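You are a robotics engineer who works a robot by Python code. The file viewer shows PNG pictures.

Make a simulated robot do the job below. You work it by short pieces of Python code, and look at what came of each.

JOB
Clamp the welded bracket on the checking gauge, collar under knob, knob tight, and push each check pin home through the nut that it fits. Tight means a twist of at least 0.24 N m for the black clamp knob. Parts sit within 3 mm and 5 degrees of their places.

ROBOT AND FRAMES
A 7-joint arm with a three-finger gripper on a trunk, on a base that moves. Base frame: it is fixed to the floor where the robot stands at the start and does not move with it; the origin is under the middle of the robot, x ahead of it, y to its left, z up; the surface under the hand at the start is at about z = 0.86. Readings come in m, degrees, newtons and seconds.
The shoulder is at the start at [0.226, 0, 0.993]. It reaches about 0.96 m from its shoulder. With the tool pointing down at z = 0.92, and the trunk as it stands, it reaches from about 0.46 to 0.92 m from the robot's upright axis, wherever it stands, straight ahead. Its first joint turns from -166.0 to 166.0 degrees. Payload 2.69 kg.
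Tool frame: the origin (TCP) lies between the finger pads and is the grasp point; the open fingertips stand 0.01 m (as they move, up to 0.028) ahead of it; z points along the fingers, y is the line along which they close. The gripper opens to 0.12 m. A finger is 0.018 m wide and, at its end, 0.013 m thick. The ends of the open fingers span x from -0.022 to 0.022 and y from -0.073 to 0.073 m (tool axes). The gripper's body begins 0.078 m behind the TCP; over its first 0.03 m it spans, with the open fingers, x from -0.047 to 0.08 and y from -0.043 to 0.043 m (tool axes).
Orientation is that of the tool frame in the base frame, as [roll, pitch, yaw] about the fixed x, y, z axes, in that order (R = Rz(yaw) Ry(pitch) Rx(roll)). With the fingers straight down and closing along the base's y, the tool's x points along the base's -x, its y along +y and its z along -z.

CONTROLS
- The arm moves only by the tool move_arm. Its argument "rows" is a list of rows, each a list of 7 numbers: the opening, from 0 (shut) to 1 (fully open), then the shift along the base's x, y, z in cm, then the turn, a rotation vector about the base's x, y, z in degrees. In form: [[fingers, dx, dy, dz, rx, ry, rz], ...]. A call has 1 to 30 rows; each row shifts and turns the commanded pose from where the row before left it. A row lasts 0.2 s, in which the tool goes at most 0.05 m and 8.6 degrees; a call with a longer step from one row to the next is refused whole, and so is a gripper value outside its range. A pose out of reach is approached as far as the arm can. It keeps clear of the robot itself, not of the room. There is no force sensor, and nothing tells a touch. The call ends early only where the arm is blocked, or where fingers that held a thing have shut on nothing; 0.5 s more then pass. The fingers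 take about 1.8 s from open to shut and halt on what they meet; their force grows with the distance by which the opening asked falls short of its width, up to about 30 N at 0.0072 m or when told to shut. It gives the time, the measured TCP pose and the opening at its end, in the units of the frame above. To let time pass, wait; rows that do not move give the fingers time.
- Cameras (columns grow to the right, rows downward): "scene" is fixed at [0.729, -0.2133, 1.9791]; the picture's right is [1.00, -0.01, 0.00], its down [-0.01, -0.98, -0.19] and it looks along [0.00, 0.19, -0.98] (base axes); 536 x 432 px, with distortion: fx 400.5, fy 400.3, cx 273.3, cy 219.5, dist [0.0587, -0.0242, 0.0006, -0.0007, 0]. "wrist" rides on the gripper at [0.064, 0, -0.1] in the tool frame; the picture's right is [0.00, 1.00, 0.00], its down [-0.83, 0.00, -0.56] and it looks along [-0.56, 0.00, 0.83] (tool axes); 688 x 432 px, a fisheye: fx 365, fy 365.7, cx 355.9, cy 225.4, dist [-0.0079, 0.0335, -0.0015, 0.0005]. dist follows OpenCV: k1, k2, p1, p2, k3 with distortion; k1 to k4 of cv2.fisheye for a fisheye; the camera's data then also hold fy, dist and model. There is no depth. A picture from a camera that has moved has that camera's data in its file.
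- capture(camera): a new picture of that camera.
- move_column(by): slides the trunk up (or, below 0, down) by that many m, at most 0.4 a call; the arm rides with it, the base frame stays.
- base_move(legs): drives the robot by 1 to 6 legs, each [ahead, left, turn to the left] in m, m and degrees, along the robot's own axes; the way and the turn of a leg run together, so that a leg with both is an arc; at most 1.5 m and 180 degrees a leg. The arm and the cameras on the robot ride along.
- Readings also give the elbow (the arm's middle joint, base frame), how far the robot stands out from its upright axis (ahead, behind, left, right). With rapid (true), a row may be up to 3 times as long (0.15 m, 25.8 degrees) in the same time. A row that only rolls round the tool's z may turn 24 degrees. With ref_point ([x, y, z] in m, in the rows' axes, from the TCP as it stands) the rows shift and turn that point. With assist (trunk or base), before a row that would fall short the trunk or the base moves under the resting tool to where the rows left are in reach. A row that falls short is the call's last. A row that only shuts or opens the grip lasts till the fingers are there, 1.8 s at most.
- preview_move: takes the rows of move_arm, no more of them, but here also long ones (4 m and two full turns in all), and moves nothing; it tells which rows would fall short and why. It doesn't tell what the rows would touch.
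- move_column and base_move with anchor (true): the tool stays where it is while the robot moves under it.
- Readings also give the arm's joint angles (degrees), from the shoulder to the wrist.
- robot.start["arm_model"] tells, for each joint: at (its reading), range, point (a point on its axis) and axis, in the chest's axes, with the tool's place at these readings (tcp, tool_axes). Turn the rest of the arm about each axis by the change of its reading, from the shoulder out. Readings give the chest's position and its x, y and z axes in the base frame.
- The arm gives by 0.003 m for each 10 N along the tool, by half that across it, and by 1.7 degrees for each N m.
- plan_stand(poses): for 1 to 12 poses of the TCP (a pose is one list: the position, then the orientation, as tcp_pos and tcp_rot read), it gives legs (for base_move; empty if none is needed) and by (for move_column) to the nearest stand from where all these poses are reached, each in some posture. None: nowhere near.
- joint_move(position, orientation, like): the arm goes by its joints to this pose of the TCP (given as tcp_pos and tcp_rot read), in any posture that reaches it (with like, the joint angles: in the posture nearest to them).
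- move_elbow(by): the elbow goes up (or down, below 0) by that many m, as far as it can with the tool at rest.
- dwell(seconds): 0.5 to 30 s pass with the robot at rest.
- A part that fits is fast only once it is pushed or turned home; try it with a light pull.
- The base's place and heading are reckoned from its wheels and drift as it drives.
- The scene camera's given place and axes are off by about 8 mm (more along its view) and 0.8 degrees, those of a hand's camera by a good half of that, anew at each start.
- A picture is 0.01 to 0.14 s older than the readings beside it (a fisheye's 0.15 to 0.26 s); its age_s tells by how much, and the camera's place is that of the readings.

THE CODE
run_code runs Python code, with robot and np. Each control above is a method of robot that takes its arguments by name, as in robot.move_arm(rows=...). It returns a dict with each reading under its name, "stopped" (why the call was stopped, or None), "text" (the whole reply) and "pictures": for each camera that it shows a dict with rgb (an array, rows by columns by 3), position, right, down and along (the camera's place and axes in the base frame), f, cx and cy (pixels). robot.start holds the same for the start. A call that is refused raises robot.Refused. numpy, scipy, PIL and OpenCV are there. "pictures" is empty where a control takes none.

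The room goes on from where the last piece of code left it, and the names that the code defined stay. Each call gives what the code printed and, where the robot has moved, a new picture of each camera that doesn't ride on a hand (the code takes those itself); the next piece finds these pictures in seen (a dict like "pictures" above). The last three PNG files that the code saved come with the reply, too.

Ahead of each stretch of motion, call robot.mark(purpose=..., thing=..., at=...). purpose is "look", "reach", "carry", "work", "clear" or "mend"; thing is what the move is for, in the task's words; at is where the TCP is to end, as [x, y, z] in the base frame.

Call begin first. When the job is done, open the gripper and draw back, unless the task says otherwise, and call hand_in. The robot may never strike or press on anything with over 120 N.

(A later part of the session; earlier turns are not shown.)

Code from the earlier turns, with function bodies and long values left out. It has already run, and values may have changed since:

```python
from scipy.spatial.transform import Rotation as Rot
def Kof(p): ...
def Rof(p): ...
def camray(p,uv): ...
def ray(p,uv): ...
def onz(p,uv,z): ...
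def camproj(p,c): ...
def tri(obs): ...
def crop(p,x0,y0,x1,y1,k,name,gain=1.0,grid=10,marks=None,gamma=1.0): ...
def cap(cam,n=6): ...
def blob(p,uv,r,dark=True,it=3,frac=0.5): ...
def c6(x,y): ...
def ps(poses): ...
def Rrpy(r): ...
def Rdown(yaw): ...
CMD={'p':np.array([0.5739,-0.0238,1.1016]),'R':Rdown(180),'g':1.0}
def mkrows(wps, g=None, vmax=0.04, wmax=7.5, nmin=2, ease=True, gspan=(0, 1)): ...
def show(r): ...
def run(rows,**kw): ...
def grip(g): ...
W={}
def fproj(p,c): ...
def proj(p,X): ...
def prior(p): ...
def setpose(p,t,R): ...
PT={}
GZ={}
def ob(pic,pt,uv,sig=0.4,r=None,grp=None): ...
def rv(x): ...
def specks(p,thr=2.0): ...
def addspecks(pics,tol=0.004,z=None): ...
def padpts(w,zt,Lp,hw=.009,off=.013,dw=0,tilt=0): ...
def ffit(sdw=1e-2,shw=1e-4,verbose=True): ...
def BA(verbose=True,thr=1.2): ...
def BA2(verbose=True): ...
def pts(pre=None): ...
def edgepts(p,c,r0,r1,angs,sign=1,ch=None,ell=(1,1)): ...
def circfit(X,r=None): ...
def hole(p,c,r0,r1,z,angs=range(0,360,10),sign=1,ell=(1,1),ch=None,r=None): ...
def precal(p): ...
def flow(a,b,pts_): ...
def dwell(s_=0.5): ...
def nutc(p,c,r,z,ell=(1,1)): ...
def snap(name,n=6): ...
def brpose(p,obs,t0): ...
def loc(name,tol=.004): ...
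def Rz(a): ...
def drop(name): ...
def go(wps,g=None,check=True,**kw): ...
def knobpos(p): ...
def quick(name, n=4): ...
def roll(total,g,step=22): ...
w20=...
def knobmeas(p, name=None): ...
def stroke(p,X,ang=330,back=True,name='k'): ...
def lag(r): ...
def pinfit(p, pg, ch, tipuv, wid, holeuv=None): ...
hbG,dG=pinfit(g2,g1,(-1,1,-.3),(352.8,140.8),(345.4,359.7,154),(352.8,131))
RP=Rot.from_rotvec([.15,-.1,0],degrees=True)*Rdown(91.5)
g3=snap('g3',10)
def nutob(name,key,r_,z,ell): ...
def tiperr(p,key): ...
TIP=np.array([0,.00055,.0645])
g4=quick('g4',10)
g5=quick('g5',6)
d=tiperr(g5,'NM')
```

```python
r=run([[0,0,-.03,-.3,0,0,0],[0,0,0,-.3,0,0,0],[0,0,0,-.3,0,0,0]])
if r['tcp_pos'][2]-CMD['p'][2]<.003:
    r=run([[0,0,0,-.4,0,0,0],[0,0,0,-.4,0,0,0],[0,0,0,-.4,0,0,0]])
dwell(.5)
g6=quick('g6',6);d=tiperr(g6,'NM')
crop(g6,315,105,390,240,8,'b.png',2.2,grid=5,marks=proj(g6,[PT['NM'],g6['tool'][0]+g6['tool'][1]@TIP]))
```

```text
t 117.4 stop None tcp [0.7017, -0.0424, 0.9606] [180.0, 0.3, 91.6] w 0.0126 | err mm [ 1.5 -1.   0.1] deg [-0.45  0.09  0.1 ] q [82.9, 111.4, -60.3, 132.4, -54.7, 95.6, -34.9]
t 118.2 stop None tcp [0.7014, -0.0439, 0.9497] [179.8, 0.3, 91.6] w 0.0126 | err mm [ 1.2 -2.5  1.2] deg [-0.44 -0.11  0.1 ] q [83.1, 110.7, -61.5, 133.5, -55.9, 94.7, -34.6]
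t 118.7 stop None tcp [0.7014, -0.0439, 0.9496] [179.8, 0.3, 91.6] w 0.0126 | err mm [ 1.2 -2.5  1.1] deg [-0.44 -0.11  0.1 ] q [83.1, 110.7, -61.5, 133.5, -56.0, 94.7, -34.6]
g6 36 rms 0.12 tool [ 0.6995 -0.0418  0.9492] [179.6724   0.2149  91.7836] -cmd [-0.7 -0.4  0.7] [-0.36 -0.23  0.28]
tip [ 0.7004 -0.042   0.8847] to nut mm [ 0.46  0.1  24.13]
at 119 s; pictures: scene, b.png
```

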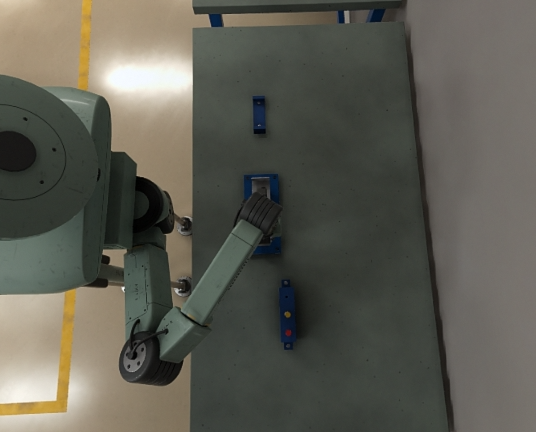

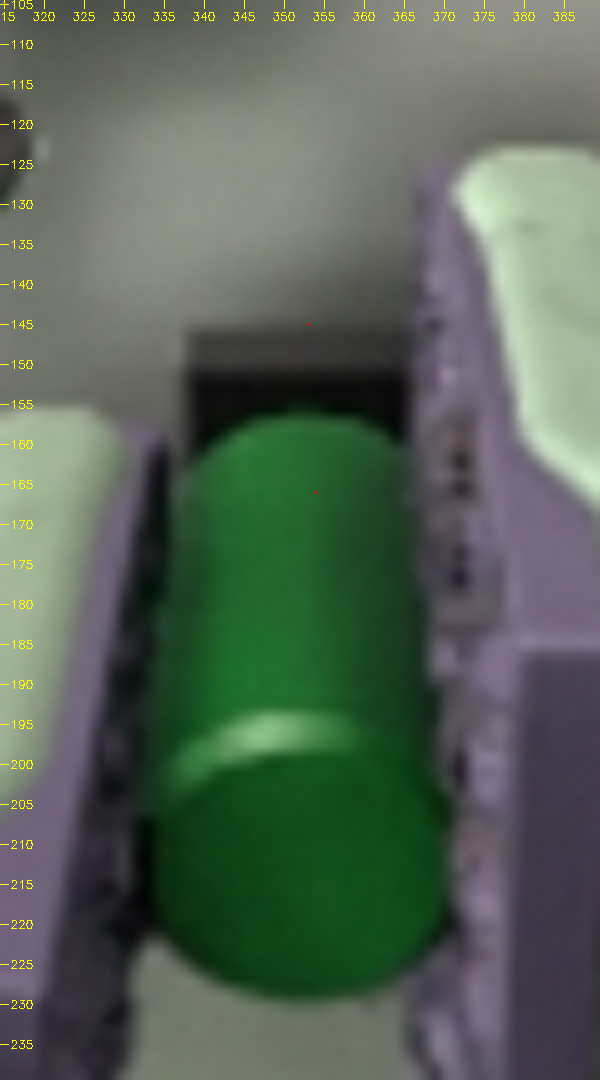

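```python
r=run([[0,0,0,-.35,0,0,0],[0,0,0,-.3,0,0,0],[0,0,0,-.25,0,0,0],[0,0,0,-.15,0,0,0]])
dwell(.5)
g7=quick('g7',6);d=tiperr(g7,'NM');print('gap',(g7['tool'][0][2]-hbG[2]-PT['NM'][2])*1e3)
crop(g7,315,105,390,240,8,'b.png',2.2,grid=5)
```

```text
t 119.7 stop None tcp [0.7009, -0.0433, 0.9432] [179.7, 0.2, 91.6] w 0.0126 | err mm [ 0.7 -1.9  5.2] deg [-0.34 -0.21  0.1 ] q [83.1, 110.2, -62.4, 134.1, -56.8, 94.1, -34.4]
t 120.2 stop None tcp [0.7009, -0.0433, 0.9432] [179.7, 0.2, 91.6] w 0.0126 | err mm [ 0.7 -1.9  5.2] deg [-0.34 -0.21  0.1 ] q [83.1, 110.2, -62.4, 134.1, -56.8, 94.1, -34.4]
g7 33 rms 0.13 tool [ 0.6996 -0.0418  0.9432] [179.637    0.1604  91.7072] -cmd [-0.6 -0.4  5.2] [-0.3  -0.27  0.21]
tip [ 0.7006 -0.0419  0.8787] to nut mm [ 0.3   0.05 30.21]
gap -0.3983115788729341
at 120 s; pictures: scene, b.png
```

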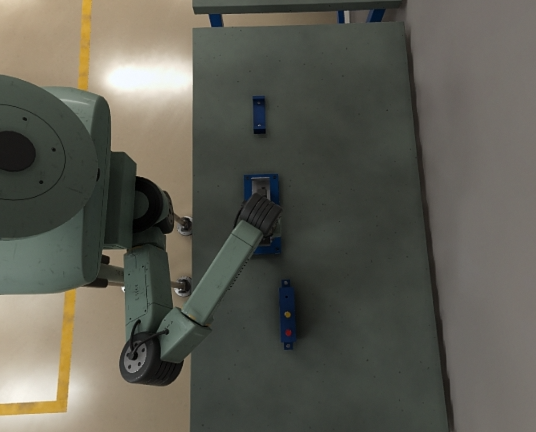

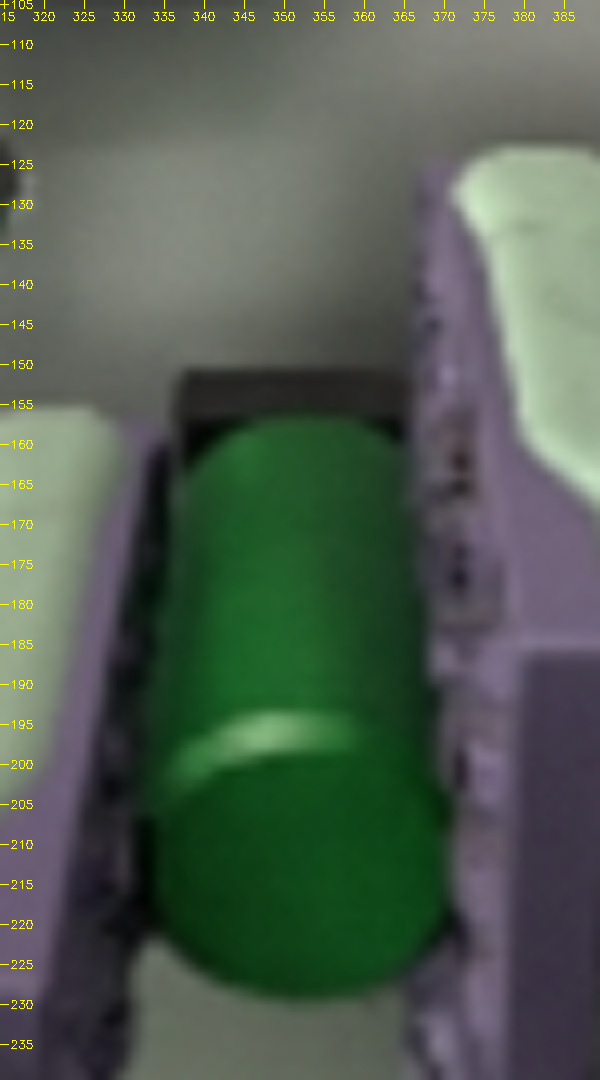

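```python
r=run([[0,0,0,.4,0,0,0],[0,0,0,.26,0,0,0]])
dwell(.5)
g8=quick('g8',6);print('gap',(g8['tool'][0][2]-hbG[2]-PT['NM'][2])*1e3)
crop(g8,315,105,390,240,8,'b.png',2.2,grid=5)
```

```text
t 120.8 stop None tcp [0.7011, -0.0431, 0.9434] [180.0, 0.4, 91.7] w 0.0126 | err mm [ 0.9 -1.7 -1.2] deg [-0.55  0.09  0.2 ] q [82.8, 110.5, -62.4, 133.9, -56.6, 94.4, -34.3]
t 121.3 stop None tcp [0.7022, -0.0417, 0.9445] [180.0, 0.4, 91.7] w 0.0126 | err mm [ 2.  -0.3 -0.1] deg [-0.55  0.09  0.2 ] q [82.8, 110.5, -62.4, 133.9, -56.6, 94.4, -34.3]
g8 33 rms 0.13 tool [ 0.6998 -0.0416  0.9436] [179.9688   0.4159  91.7501] -cmd [-0.4 -0.2 -1. ] [-0.57  0.06  0.25]
gap 0.035412935075695984
at 121 s; pictures: scene, b.png
```

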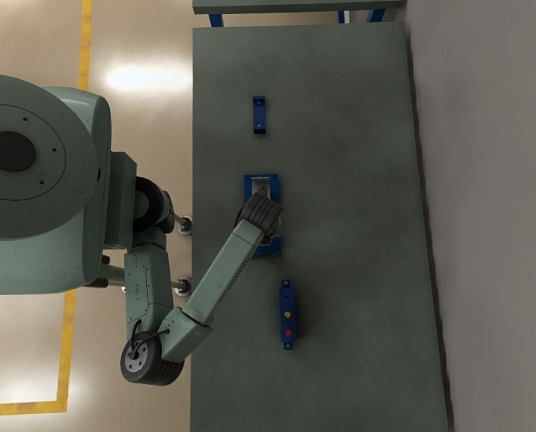

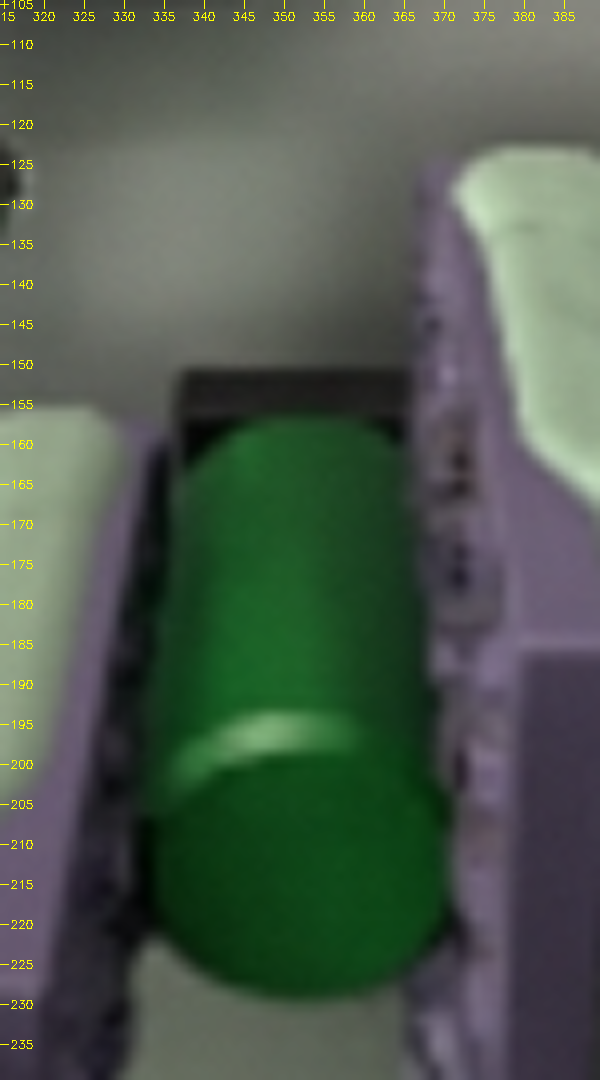

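```python
r=run([[0,0,0,.12,0,0,0]])
dwell(.5)
g9=quick('g9',6);print('gap',(g9['tool'][0][2]-hbG[2]-PT['NM'][2])*1e3)
crop(g9,315,105,390,240,8,'b.png',2.2,grid=5)
```

```text
t 122.0 stop None tcp [0.7015, -0.043, 0.9443] [-179.8, 0.6, 91.8] w 0.0126 | err mm [ 1.3 -1.6 -1.5] deg [-0.76  0.28  0.3 ] q [82.6, 110.6, -62.5, 133.6, -56.5, 94.5, -34.4]
t 122.5 stop None tcp [0.7014, -0.043, 0.9446] [-179.9, 0.6, 91.6] w 0.0126 | err mm [ 1.2 -1.6 -1.2] deg [-0.75  0.18  0.1 ] q [82.7, 110.6, -62.4, 133.7, -56.5, 94.5, -34.3]
g9 36 rms 0.12 tool [ 0.7003 -0.0414  0.9445] [-179.94      0.4691   91.7399] -cmd [ 0.1 -0.1 -1.3] [-0.62  0.15  0.24]
gap 0.9209200109171478
at 122 s; pictures: scene, b.png
```

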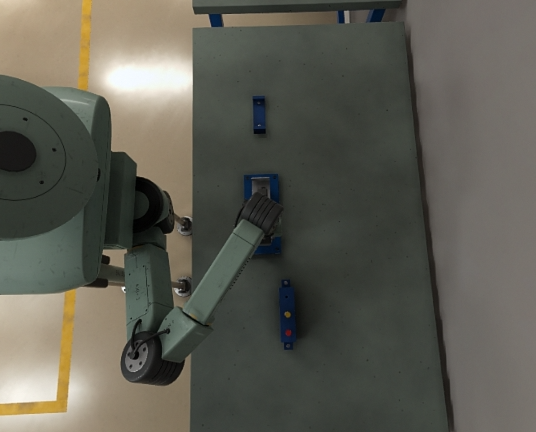

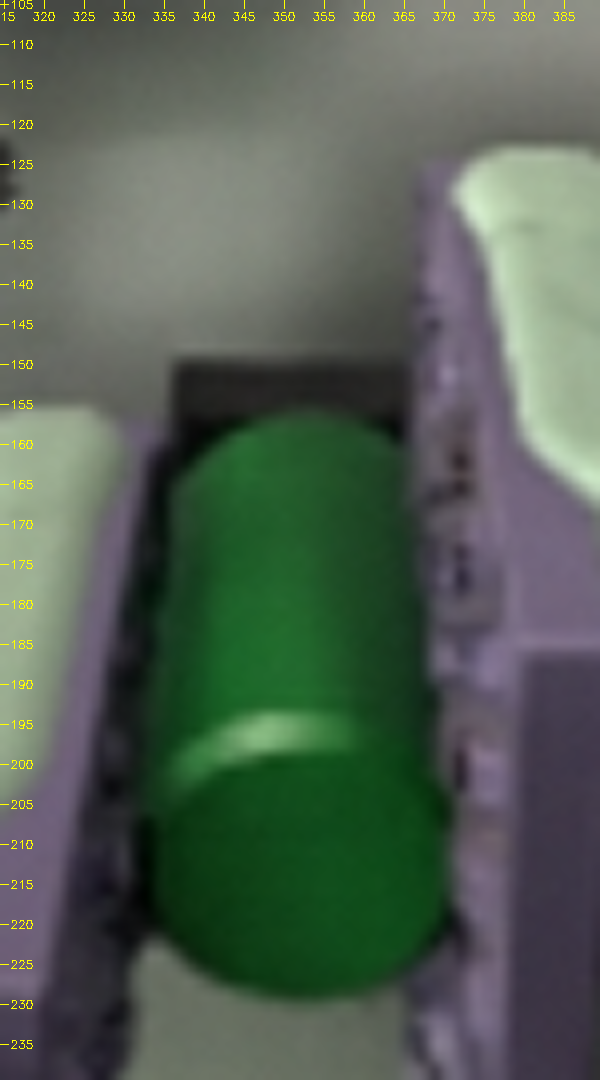

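```python
for dz in(-.12,-.12,-.15,-.65):
    r=run([[0,0,0,dz,0,0,0]] if dz>-.3 else [[0,0,0,dz/2,0,0,0]]*2);dwell(.5)
    q=quick('gq',6);print('   gap',(q['tool'][0][2]-hbG[2]-PT['NM'][2])*1e3)
crop(q,315,105,390,240,8,'b.png',2.2,grid=5)
```

```text
t 122.8 stop None tcp [0.7014, -0.043, 0.9447] [-179.9, 0.6, 91.6] w 0.0126 | err mm [ 1.2 -1.6  0.1] deg [-0.75  0.18  0.1 ] q [82.7, 110.6, -62.4, 133.7, -56.5, 94.5, -34.3]
t 123.3 stop None tcp [0.7014, -0.043, 0.9447] [-179.9, 0.6, 91.6] w 0.0126 | err mm [ 1.2 -1.6  0.1] deg [-0.75  0.18  0.1 ] q [82.7, 110.6, -62.4, 133.7, -56.5, 94.5, -34.3]
gq 34 rms 0.15 tool [ 0.7002 -0.0414  0.9447] [179.9988   0.4638  91.7281] -cmd [ 0.  -0.1  0.1] [-0.61  0.09  0.23]
   gap 1.132504988349825
t 123.7 stop None tcp [0.7014, -0.043, 0.9444] [180.0, 0.6, 91.6] w 0.0126 | err mm [ 1.2 -1.6  1. ] deg [-0.75  0.08  0.1 ] q [82.7, 110.6, -62.4, 133.8, -56.6, 94.4, -34.3]
t 124.2 stop None tcp [0.7014, -0.043, 0.9441] [180.0, 0.6, 91.6] w 0.0126 | err mm [ 1.2 -1.6  0.7] deg [-0.75  0.08  0.1 ] q [82.7, 110.5, -62.5, 133.8, -56.6, 94.4, -34.3]
gq 35 rms 0.11 tool [ 0.7002 -0.0414  0.9442] [179.9797   0.4599  91.7305] -cmd [ 0.  -0.1  0.8] [-0.61  0.07  0.23]
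   gap 0.6563562804737799
t 124.5 stop None tcp [0.7024, -0.043, 0.9445] [180.0, 0.6, 91.6] w 0.0126 | err mm [ 2.2 -1.6  2.6] deg [-0.75  0.08  0.1 ] q [82.7, 110.5, -62.6, 133.9, -56.7, 94.3, -34.3]
t 125.0 stop None tcp [0.7025, -0.043, 0.9445] [180.0, 0.5, 91.6] w 0.0126 | err mm [ 2.3 -1.6  2.6] deg [-0.65  0.09  0.1 ] q [82.7, 110.5, -62.6, 133.9, -56.7, 94.3, -34.3]
gq 33 rms 0.13 tool [ 0.7001 -0.0414  0.9432] [179.9473   0.4359  91.7299] -cmd [-0.  -0.1  1.3] [-0.58  0.03  0.23]
   gap -0.34587978496425364
t 125.5 stop None tcp [0.7024, -0.0431, 0.9444] [179.9, 0.3, 91.6] w 0.0126 | err mm [ 2.2 -1.7  9. ] deg [-0.45 -0.01  0.1 ] q [82.7, 110.3, -62.7, 133.9, -56.9, 94.2, -34.2]
t 126.0 stop None tcp [0.7024, -0.0431, 0.9444] [179.8, 0.3, 91.6] w 0.0126 | err mm [ 2.2 -1.7  9. ] deg [-0.44 -0.11  0.1 ] q [82.7, 110.3, -62.7, 133.9, -56.9, 94.2, -34.2]
gq 31 rms 0.11 tool [ 0.7001 -0.0415  0.9431] [179.792    0.3245  91.6657] -cmd [-0.1 -0.2  7.7] [-0.47 -0.12  0.17]
   gap -0.43516513604169305
at 126 s; pictures: scene, b.png
```

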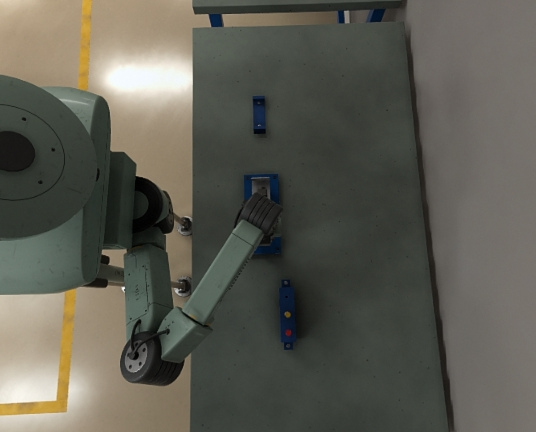

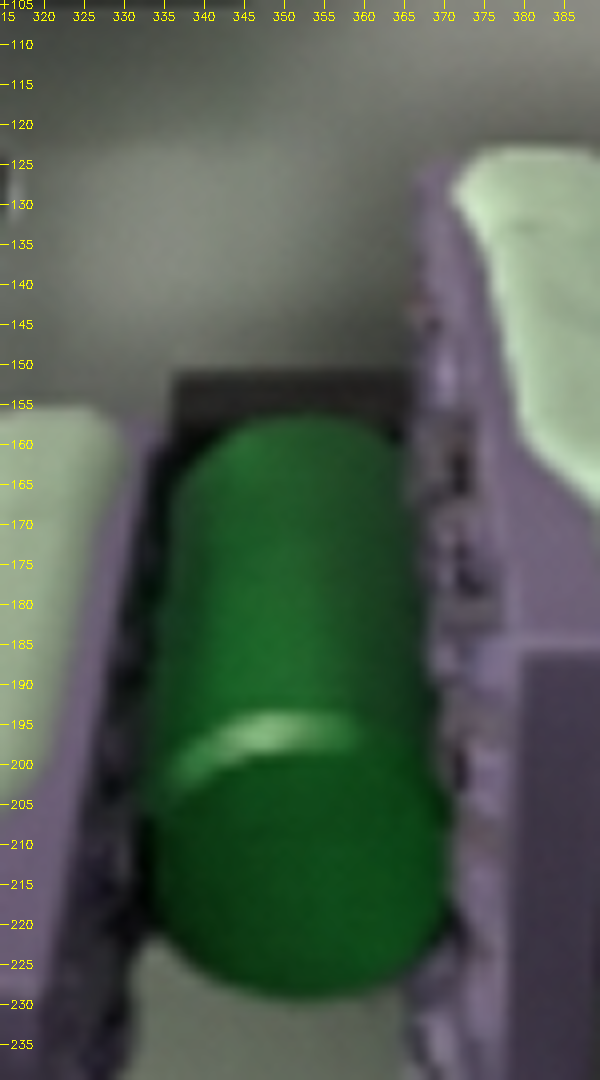

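```python
robot.mark(purpose='clear',thing='green check pin',at=[0.7,-0.041,0.978])
r=run([[0,0,0,.65,0,0,0],[.22,0,0,0,0,0,0]])
q=quick('gr',4);crop(q,315,105,390,240,6,'c.png',2.2,grid=5)
robot.mark(purpose='reach',thing='yellow check pin',at=[0.7597,-0.2516,0.926])
c=CMD['p'].copy()
r=go([([c[0],c[1],0.974],None),([0.706,-0.062,0.982],None),([0.755,-0.235,0.968],None),([0.7597,-0.2516,0.956],None),([0.7597,-0.2516,0.956],None)],g=.22,vmax=.035)
r=run([[.22,0,0,-.8,0,0,0],[.21,0,0,-1.1,0,0,0],[.2,0,0,-.75,0,0,0],[.18,0,0,-.35,0,0,0]])
dwell(.5);y0=quick('y0')
def handle_at(p,ch,guess):
    zb=GZ['rack'];zt=zb+.0318
    uv,Xb,rb,er,e=hole(p,proj(p,np.r_[guess,zb])[0],12,21,zb,angs=range(200,341,6),sign=-1,ch=ch,ell=(1,.9),r=.00692)
    uv,Xt,rt,er2,e2=hole(p,proj(p,np.r_[guess,zt])[0],15,24,zt,angs=range(45,136,6),sign=-1,ch=ch,ell=(1,.85),r=.0063)
    print('handle',Xb,Xt,er,er2);crop(p,300,120,410,260,7,'a.png',1.8,marks=np.r_[e,e2]);return (Xb+Xt)[:2]/2
hy=handle_at(y0,(1,0,-1),[.7589,-.2503]);print((hy-y0['tool'][0][:2])*1e3)
```

```text
t 126.9 stop None tcp [0.7007, -0.0406, 0.9409] [179.8, -0.1, 91.7] w 0.0262 | err mm [ 0.5  0.8 -1. ] deg [-0.04 -0.1   0.2 ] q [82.8, 110.1, -62.6, 134.2, -56.8, 93.8, -34.1]
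gr 33 rms 0.10 tool [ 0.6999 -0.0391  0.941 ] [179.7808  -0.0583  91.7122] -cmd [-0.2  2.2 -0.9] [-0.09 -0.12  0.21]
t 129.2 stop None tcp [0.7605, -0.2528, 0.9566] [179.9, -0.3, 91.5] w 0.0262 | err mm [ 0.8 -1.2  0.6] deg [ 0.15  0.01 -0.  ] q [93.1, 104.7, -69.9, 109.0, -68.8, 103.2, -70.6]
t 130.2 stop None tcp [0.7616, -0.2518, 0.9267] [180.0, -0.1, 91.6] w 0.0212 | err mm [ 1.9 -0.2  0.7] deg [-0.05  0.1   0.1 ] q [94.3, 104.2, -73.5, 111.9, -70.3, 99.3, -70.3]
t 130.7 stop None tcp [0.7615, -0.2517, 0.927] [180.0, -0.1, 91.6] w 0.0212 | err mm [ 1.8 -0.1  1. ] deg [-0.05  0.1   0.1 ] q [94.3, 104.2, -73.4, 111.9, -70.3, 99.3, -70.3]
y0 26 rms 0.28 tool [ 0.7587 -0.2501  0.9268] [179.8103  -0.1397  91.6292] -cmd [-1.   1.5  0.8] [-0.01 -0.09  0.13]
handle [ 0.759  -0.2507  0.8911] [ 0.7592 -0.2511  0.9229] 4.2757115412203704e-05 9.28050291087992e-05
[ 0.3778 -0.8085]
at 131 s; pictures: scene, c.png, a.png
```

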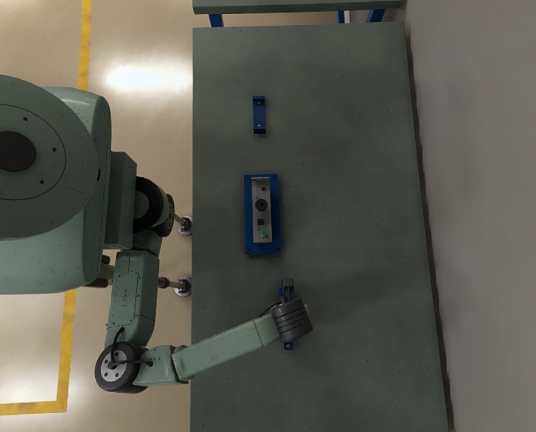

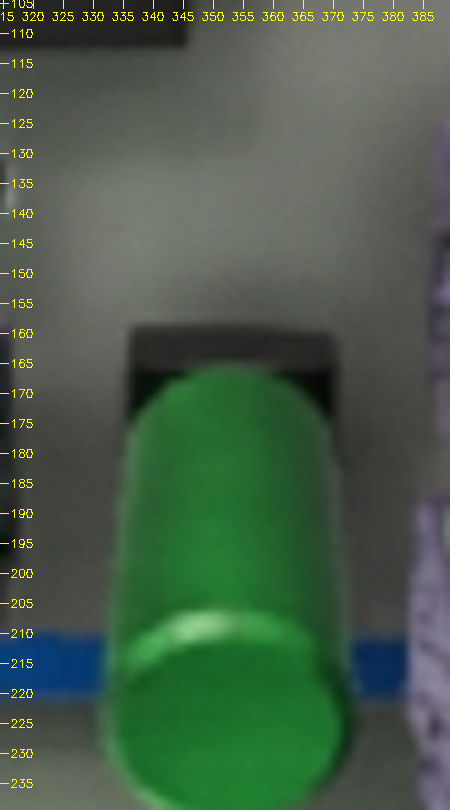

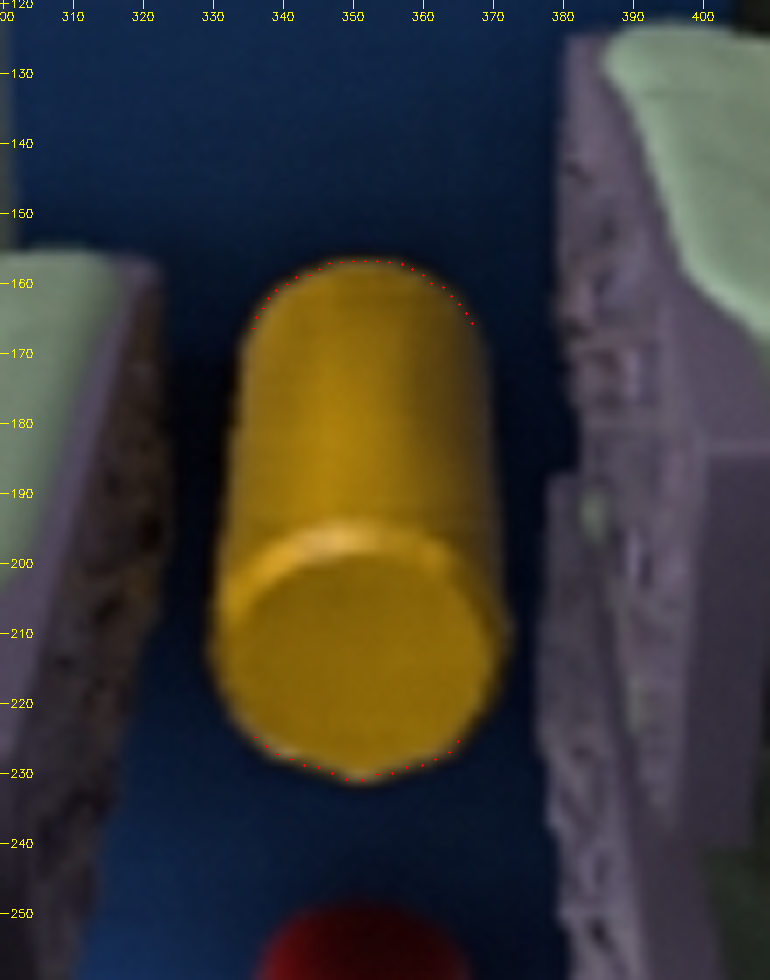

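```python
r=run([[.15,-.01,-.06,-.05,0,0,0],[0,0,0,0,0,0,0]])
y1=quick('y1')
robot.mark(purpose='carry',thing='yellow check pin',at=[0.7596,-0.252,0.972])
r=run([[0,0,0,.6,0,0,0],[0,0,0,1.1,0,0,0],[0,0,0,1.2,0,0,0],[0,0,0,1.1,0,0,0],[0,0,0,.6,0,0,0]])
dwell(.5);y2=quick('y2',10)
crop(y2,315,105,390,240,8,'a.png',1.8);crop(y2,330,115,375,170,20,'b.png',2.5,grid=5)
```

```text
t 131.7 stop None tcp [0.7602, -0.2513, 0.925] [179.9, -0.1, 91.6] w 0.0125 | err mm [ 0.6  0.9 -0.5] deg [-0.05  0.    0.1 ] q [94.3, 104.1, -73.6, 112.0, -70.5, 99.2, -70.3]
y1 27 rms 0.22 tool [ 0.7588 -0.2502  0.9254] [179.7961  -0.1169  91.6381] -cmd [-0.8  2.  -0.1] [-0.03 -0.1   0.14]
t 133.1 stop None tcp [0.7622, -0.2511, 0.969] [179.9, -0.1, 91.6] w 0.0125 | err mm [ 2.6  1.1 -2.5] deg [-0.05  0.    0.1 ] q [93.4, 107.2, -69.8, 108.0, -66.8, 102.7, -71.2]
t 133.6 stop None tcp [0.7622, -0.2511, 0.9688] [180.0, -0.1, 91.6] w 0.0125 | err mm [ 2.6  1.1 -2.7] deg [-0.05  0.1   0.1 ] q [93.4, 107.2, -69.8, 108.0, -66.8, 102.6, -71.2]
y2 30 rms 0.16 tool [ 0.7606 -0.2503  0.9689] [179.7889  -0.1381  91.6488] -cmd [ 1.   1.9 -2.6] [-0.01 -0.11  0.15]
at 134 s; pictures: scene, a.png, b.png
```

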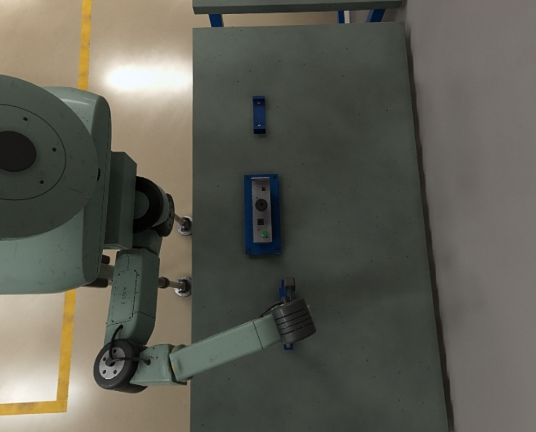

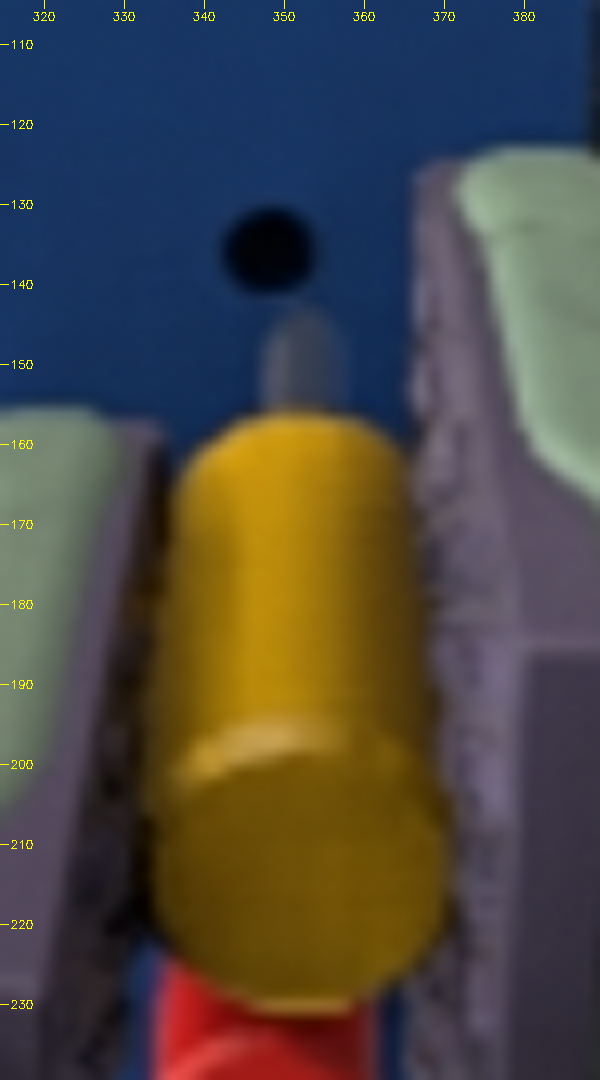

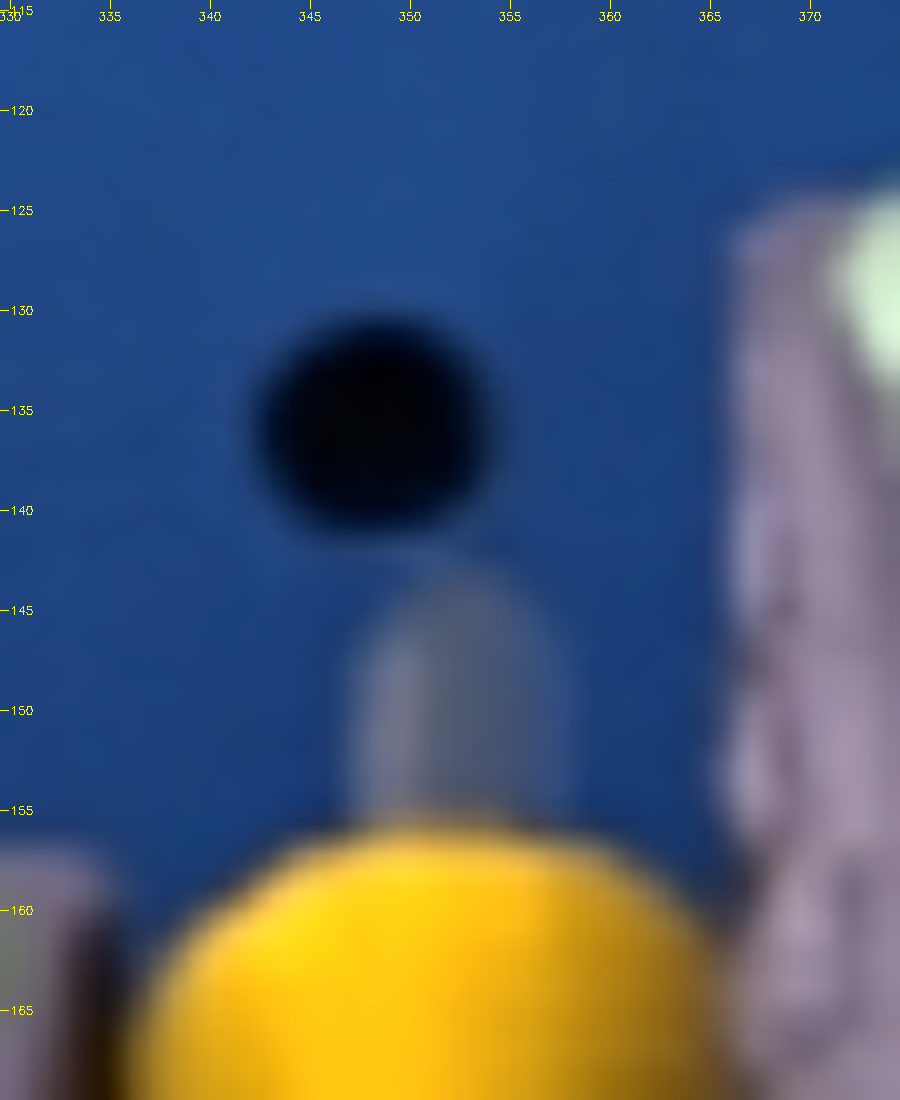

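```python
hbY,dY=pinfit(y2,y1,(0,1,-1),(352.6,142.5),(347.1,357.8,153),(348.2,135.8))
robot.mark(purpose='carry',thing='yellow check pin',at=[0.697,0.088,0.976])
RP=Rot.from_rotvec([.15,0,0],degrees=True)*Rdown(91.5)
r=go([([0.757,-0.23,0.982],None),([0.735,0.03,0.985],RP),([0.703,0.083,0.982],None),([0.6968,0.0882,0.976],None)],vmax=.035)
dwell(.5)
y3=snap('y3',10);loc('y3')
TIP=np.array([-.0001,.0004,.0643])
tiperr(y3,'NS')
crop(y3,0,0,688,432,2,'a.png',1.5,grid=20)
crop(y3,325,105,380,175,14,'b.png',2.5,grid=5,marks=proj(y3,[PT['NS'],y3['tool'][0]+y3['tool'][1]@TIP]))
```

```text
handle bottom in tool [-0.1031  0.5716 34.2904] top [-0.2656  0.7695  2.4904] 7.278918563054584e-05 9.303925627649921e-05
rack hole [ 0.7589 -0.2504  0.8911] 5.823386802396126 in tool at grasp [-0.2493 -0.002  34.288 ]
dia 4.67676097924846
tip radius 2.3 length 27.8 u 353.0177285829762 352.6
tip radius 1.7 length 29.4 u 353.0464286838593 352.6
tip radius 1.1 length 30.9 u 353.07264165462465 352.6
t 136.3 stop None tcp [0.6945, 0.0891, 0.9752] [179.9, -0.1, 91.6] w 0.0125 | err mm [-2.3  0.9 -0.8] deg [-0.05 -0.1   0.1 ] q [56.9, 112.4, -59.2, 130.2, -53.2, 96.6, -10.0]
t 136.8 stop None tcp [0.6947, 0.0887, 0.9754] [180.0, -0.1, 91.6] w 0.0125 | err mm [-2.1  0.5 -0.6] deg [-0.05  0.    0.1 ] q [57.0, 112.3, -59.2, 130.1, -53.2, 96.6, -10.1]
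y3 35 rms 0.17 d mm [ 0.1  0.1 -0.2] deg [-0.04 -0.1   0.  ] tool-cmd [-3.8  2.2 -1.1] [ 0.01 -0.16  0.2 ]
he mm [-0.8  1.9  1.8] +- [0.2 0.2 1. ] deg [ 0.12 -0.07 -0.32] +- [0.04 0.05 0.1 ]
{'bolt': (0.871, 0.0011), 'gtop': (0.8993, 0.001), 'plate0': (0.8801, 0.001), 'rack': (0.8911, 0.0011), 'table': (0.8575, 0.001)} {1: array([-0.0011,  0.0019, -0.    ,  0.0006, -0.0004,  0.0004])}
bad []
tip [0.6935 0.0905 0.9106] to nut mm [ 3.6  -2.37 -3.66]
at 137 s; pictures: scene, a.png, b.png
```

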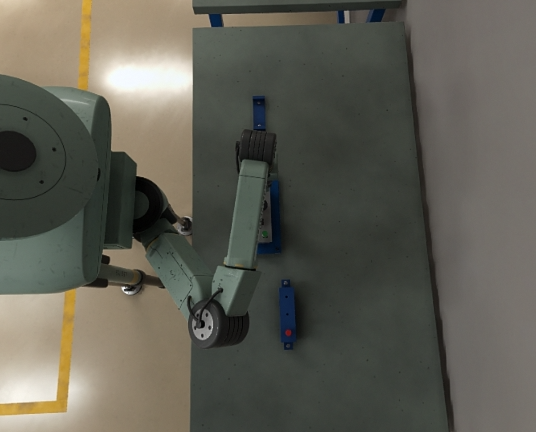

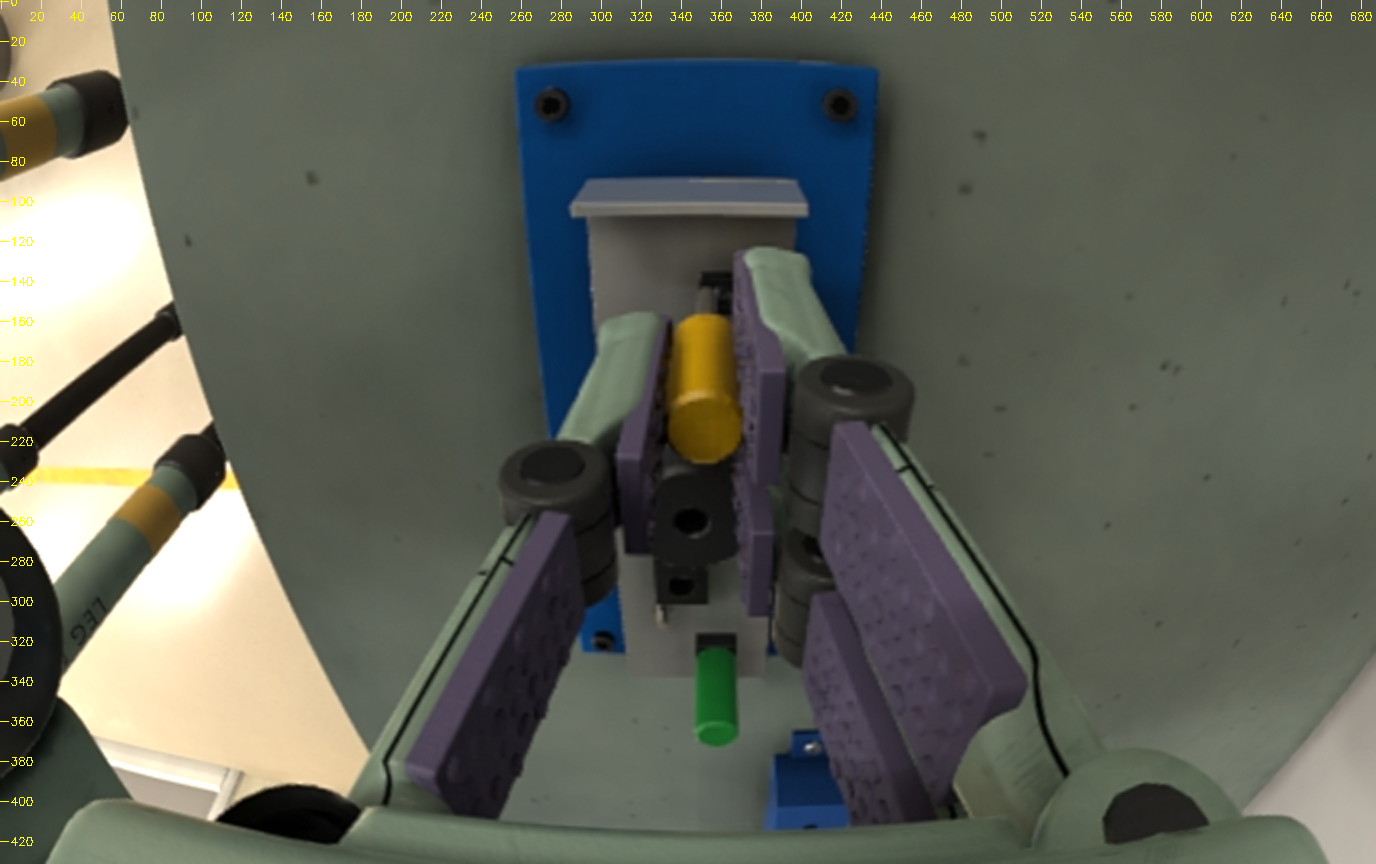

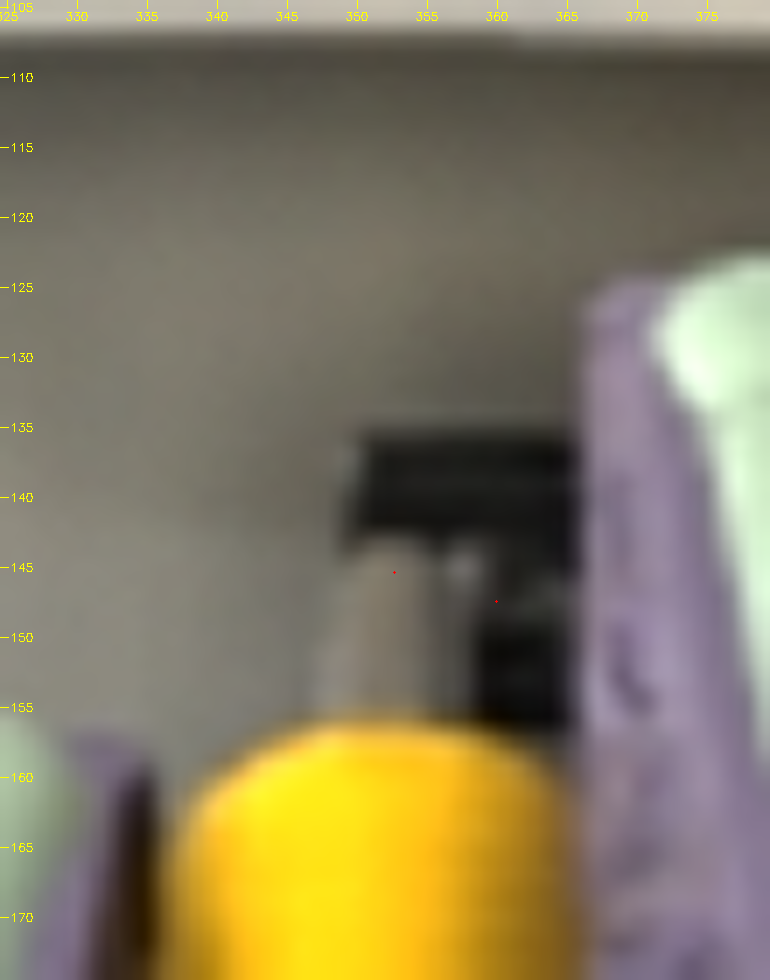

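```python
d=tiperr(y3,'NS')
r=run([[0,float(d[0]*50),float(d[1]*50),-.07,0,0,0]]*2);dwell(.5)
y4=quick('y4',8);d=tiperr(y4,'NS')
if np.linalg.norm(d[:2])>.0006:
    r=run([[0,float(d[0]*100),float(d[1]*100),0,0,0,0]]);dwell(.5)
    y4=quick('y4',8);d=tiperr(y4,'NS')
crop(y4,325,105,380,175,14,'b.png',2.5,grid=5,marks=proj(y4,[PT['NS'],y4['tool'][0]+y4['tool'][1]@TIP]))
```

```text
tip [0.6935 0.0905 0.9106] to nut mm [ 3.6  -2.37 -3.66]
t 137.5 stop None tcp [0.7002, 0.0859, 0.9754] [180.0, -0.1, 91.6] w 0.0125 | err mm [-0.2  0.1  0.8] deg [-0.05  0.    0.1 ] q [57.1, 112.0, -59.7, 129.4, -53.9, 96.9, -11.0]
t 138.0 stop None tcp [0.7, 0.086, 0.9753] [179.9, -0.1, 91.6] w 0.0125 | err mm [-0.4  0.2  0.7] deg [-0.05 -0.1   0.1 ] q [57.1, 112.1, -59.7, 129.5, -53.9, 96.9, -11.0]
y4 38 rms 0.14 tool [0.6988 0.0877 0.9743] [179.7812  -0.1407  91.7283] -cmd [-1.6  1.9 -0.3] [-0.   -0.22  0.23]
tip [0.6995 0.0878 0.91  ] to nut mm [-2.31  0.35 -3.06]
t 138.6 stop None tcp [0.6991, 0.086, 0.9733] [179.9, -0.1, 91.6] w 0.0125 | err mm [ 1.  -0.2 -1.3] deg [-0.05 -0.1   0.1 ] q [57.2, 112.1, -59.5, 129.7, -53.7, 96.8, -10.8]
t 139.1 stop None tcp [0.6991, 0.086, 0.9733] [180.0, -0.1, 91.6] w 0.0125 | err mm [ 1.  -0.2 -1.3] deg [-0.05  0.    0.1 ] q [57.2, 112.1, -59.6, 129.7, -53.7, 96.8, -10.8]
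y4 36 rms 0.12 tool [0.6972 0.0878 0.9742] [179.8018  -0.139   91.7143] -cmd [-0.9  1.6 -0.4] [-0.01 -0.19  0.21]
tip [0.6978 0.0879 0.9099] to nut mm [-0.69  0.27 -2.97]
at 139 s; pictures: scene, b.png
```

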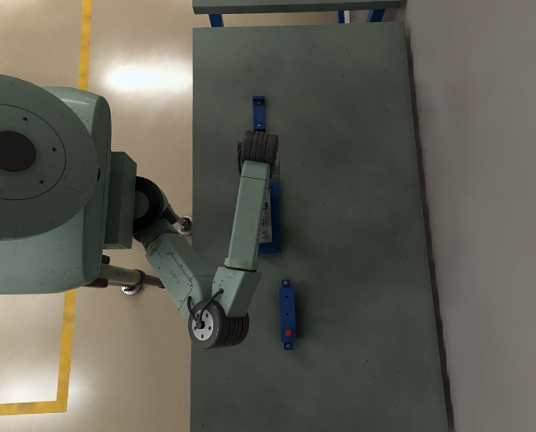

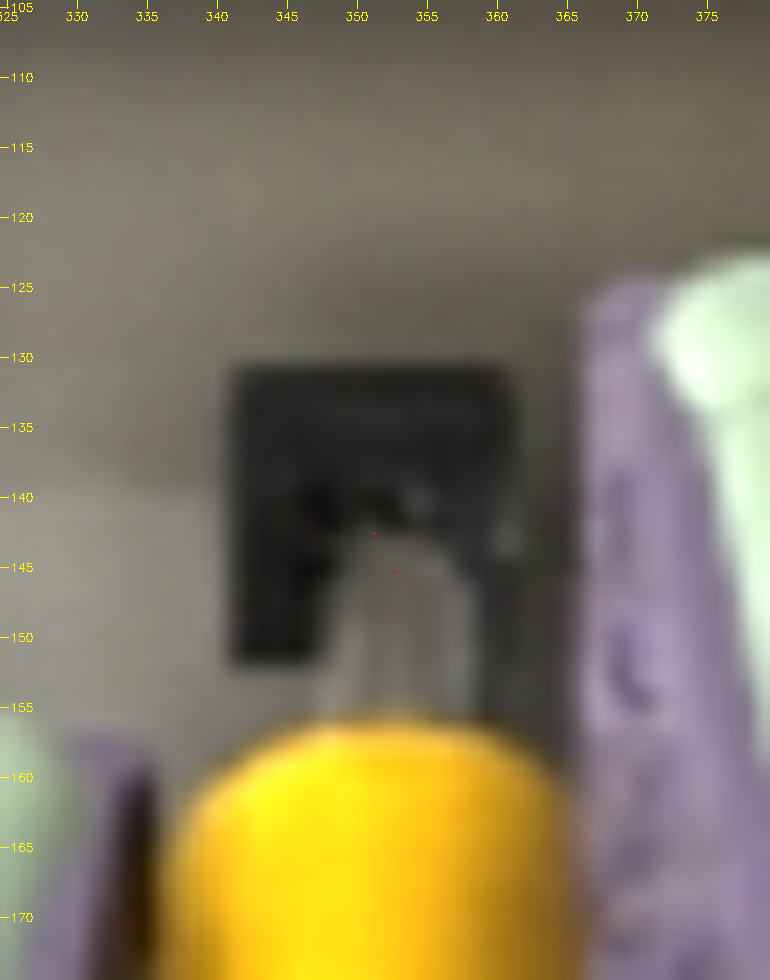

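```python
robot.mark(purpose='work',thing='yellow check pin',at=[0.697,0.087,0.941])
r=run([[0,-.065,.01,-.12,0,0,0],[0,0,0,-.2,0,0,0],[0,0,0,-.2,0,0,0],[0,0,0,-.25,0,0,0]]);dwell(.5)
y5=quick('y5',6);d=tiperr(y5,'NS')
crop(y5,315,105,390,240,8,'b.png',2.2,grid=5,marks=proj(y5,[PT['NS'],y5['tool'][0]+y5['tool'][1]@TIP]))
```

```text
t 140.2 stop None tcp [0.698, 0.0862, 0.9677] [180.0, -0.1, 91.6] w 0.0125 | err mm [ 0.6 -0.1  0.8] deg [-0.05  0.    0.1 ] q [57.2, 111.7, -60.3, 130.5, -54.4, 96.2, -10.4]
t 140.7 stop None tcp [0.698, 0.0862, 0.9676] [180.0, 0.0, 91.6] w 0.0125 | err mm [ 0.6 -0.1  0.7] deg [-0.15 -0.    0.1 ] q [57.2, 111.7, -60.3, 130.6, -54.4, 96.2, -10.4]
y5 38 rms 0.13 tool [0.6963 0.0881 0.9673] [179.8565   0.0893  91.6951] -cmd [-1.1  1.8  0.4] [-0.24 -0.15  0.19]
tip [0.6969 0.0879 0.903 ] to nut mm [0.24 0.24 3.96]
at 141 s; pictures: scene, b.png
```

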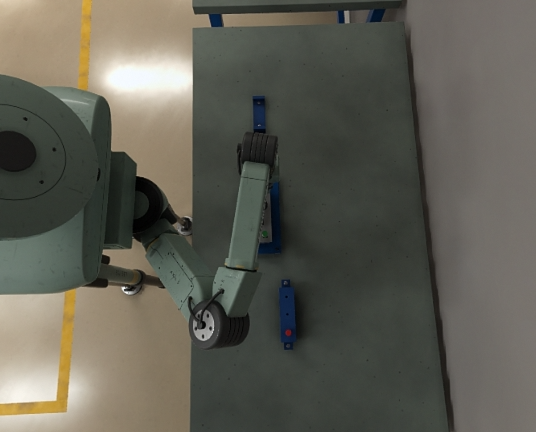

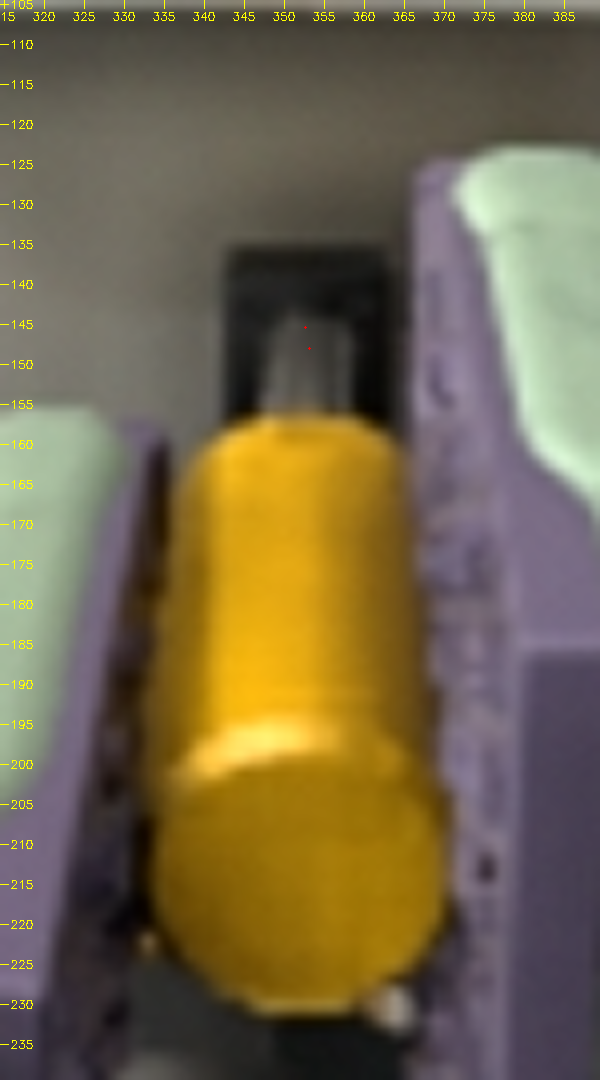

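```python
A=tri([(y3,(284.5,107.3)),(w20,(408.7,315))]);B=tri([(y3,(403.3,107.3)),(w20,(311,318))]);print(A,B)
t,R=y5['tool'];cl=min((R.T@(A[0]-t))[0],(R.T@(B[0]-t))[0]);print('flange inner face at tool x',cl)
if cl>.0232:
    r=run([[0,0,0,-.3,0,0,0]]*3)
    if r['tcp_pos'][2]-CMD['p'][2]<.003:
        r=run([[0,0,0,-.4,0,0,0]]*4+[[0,0,0,-.3,0,0,0],[0,0,0,-.25,0,0,0],[0,0,0,-.15,0,0,0]])
    dwell(.5)
    y6=quick('y6',6);d=tiperr(y6,'NS');print('gap',(y6['tool'][0][2]-hbY[2]-PT['NS'][2])*1e3)
    crop(y6,280,90,420,240,7,'b.png',2.2,grid=5)
```

```text
(array([0.6642, 0.1124, 0.9233]), [array([ 0.4, -0. ]), array([0.3, 0. ])]) (array([0.7141, 0.1137, 0.923 ]), [array([-0.3, -0. ]), array([-0.3,  0. ])])
flange inner face at tool x 0.025184866798882898
t 141.6 stop None tcp [0.6976, 0.0862, 0.9588] [180.0, -0.2, 91.6] w 0.0125 | err mm [ 0.2 -0.1  0.9] deg [0.05 0.01 0.1 ] q [57.4, 111.0, -61.3, 131.6, -55.4, 95.3, -10.3]
t 143.2 stop None tcp [0.6984, 0.0859, 0.9407] [180.0, -0.1, 91.6] w 0.0125 | err mm [ 1.  -0.4  5.8] deg [-0.05  0.    0.1 ] q [57.2, 110.1, -63.7, 133.0, -57.5, 93.9, -9.9]
t 143.7 stop None tcp [0.6984, 0.086, 0.9407] [180.0, 0.0, 91.6] w 0.0125 | err mm [ 1.  -0.3  5.8] deg [-0.15 -0.    0.1 ] q [57.1, 110.2, -63.7, 133.0, -57.5, 94.0, -9.9]
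y6 27 rms 0.21 tool [0.6968 0.0874 0.9414] [179.8791   0.0348  91.7068] -cmd [-0.7  1.1  6.5] [-0.18 -0.12  0.21]
tip [0.6973 0.0873 0.8771] to nut mm [-0.17  0.85 29.85]
gap 0.1581838410164016
at 144 s; pictures: scene, b.png
```

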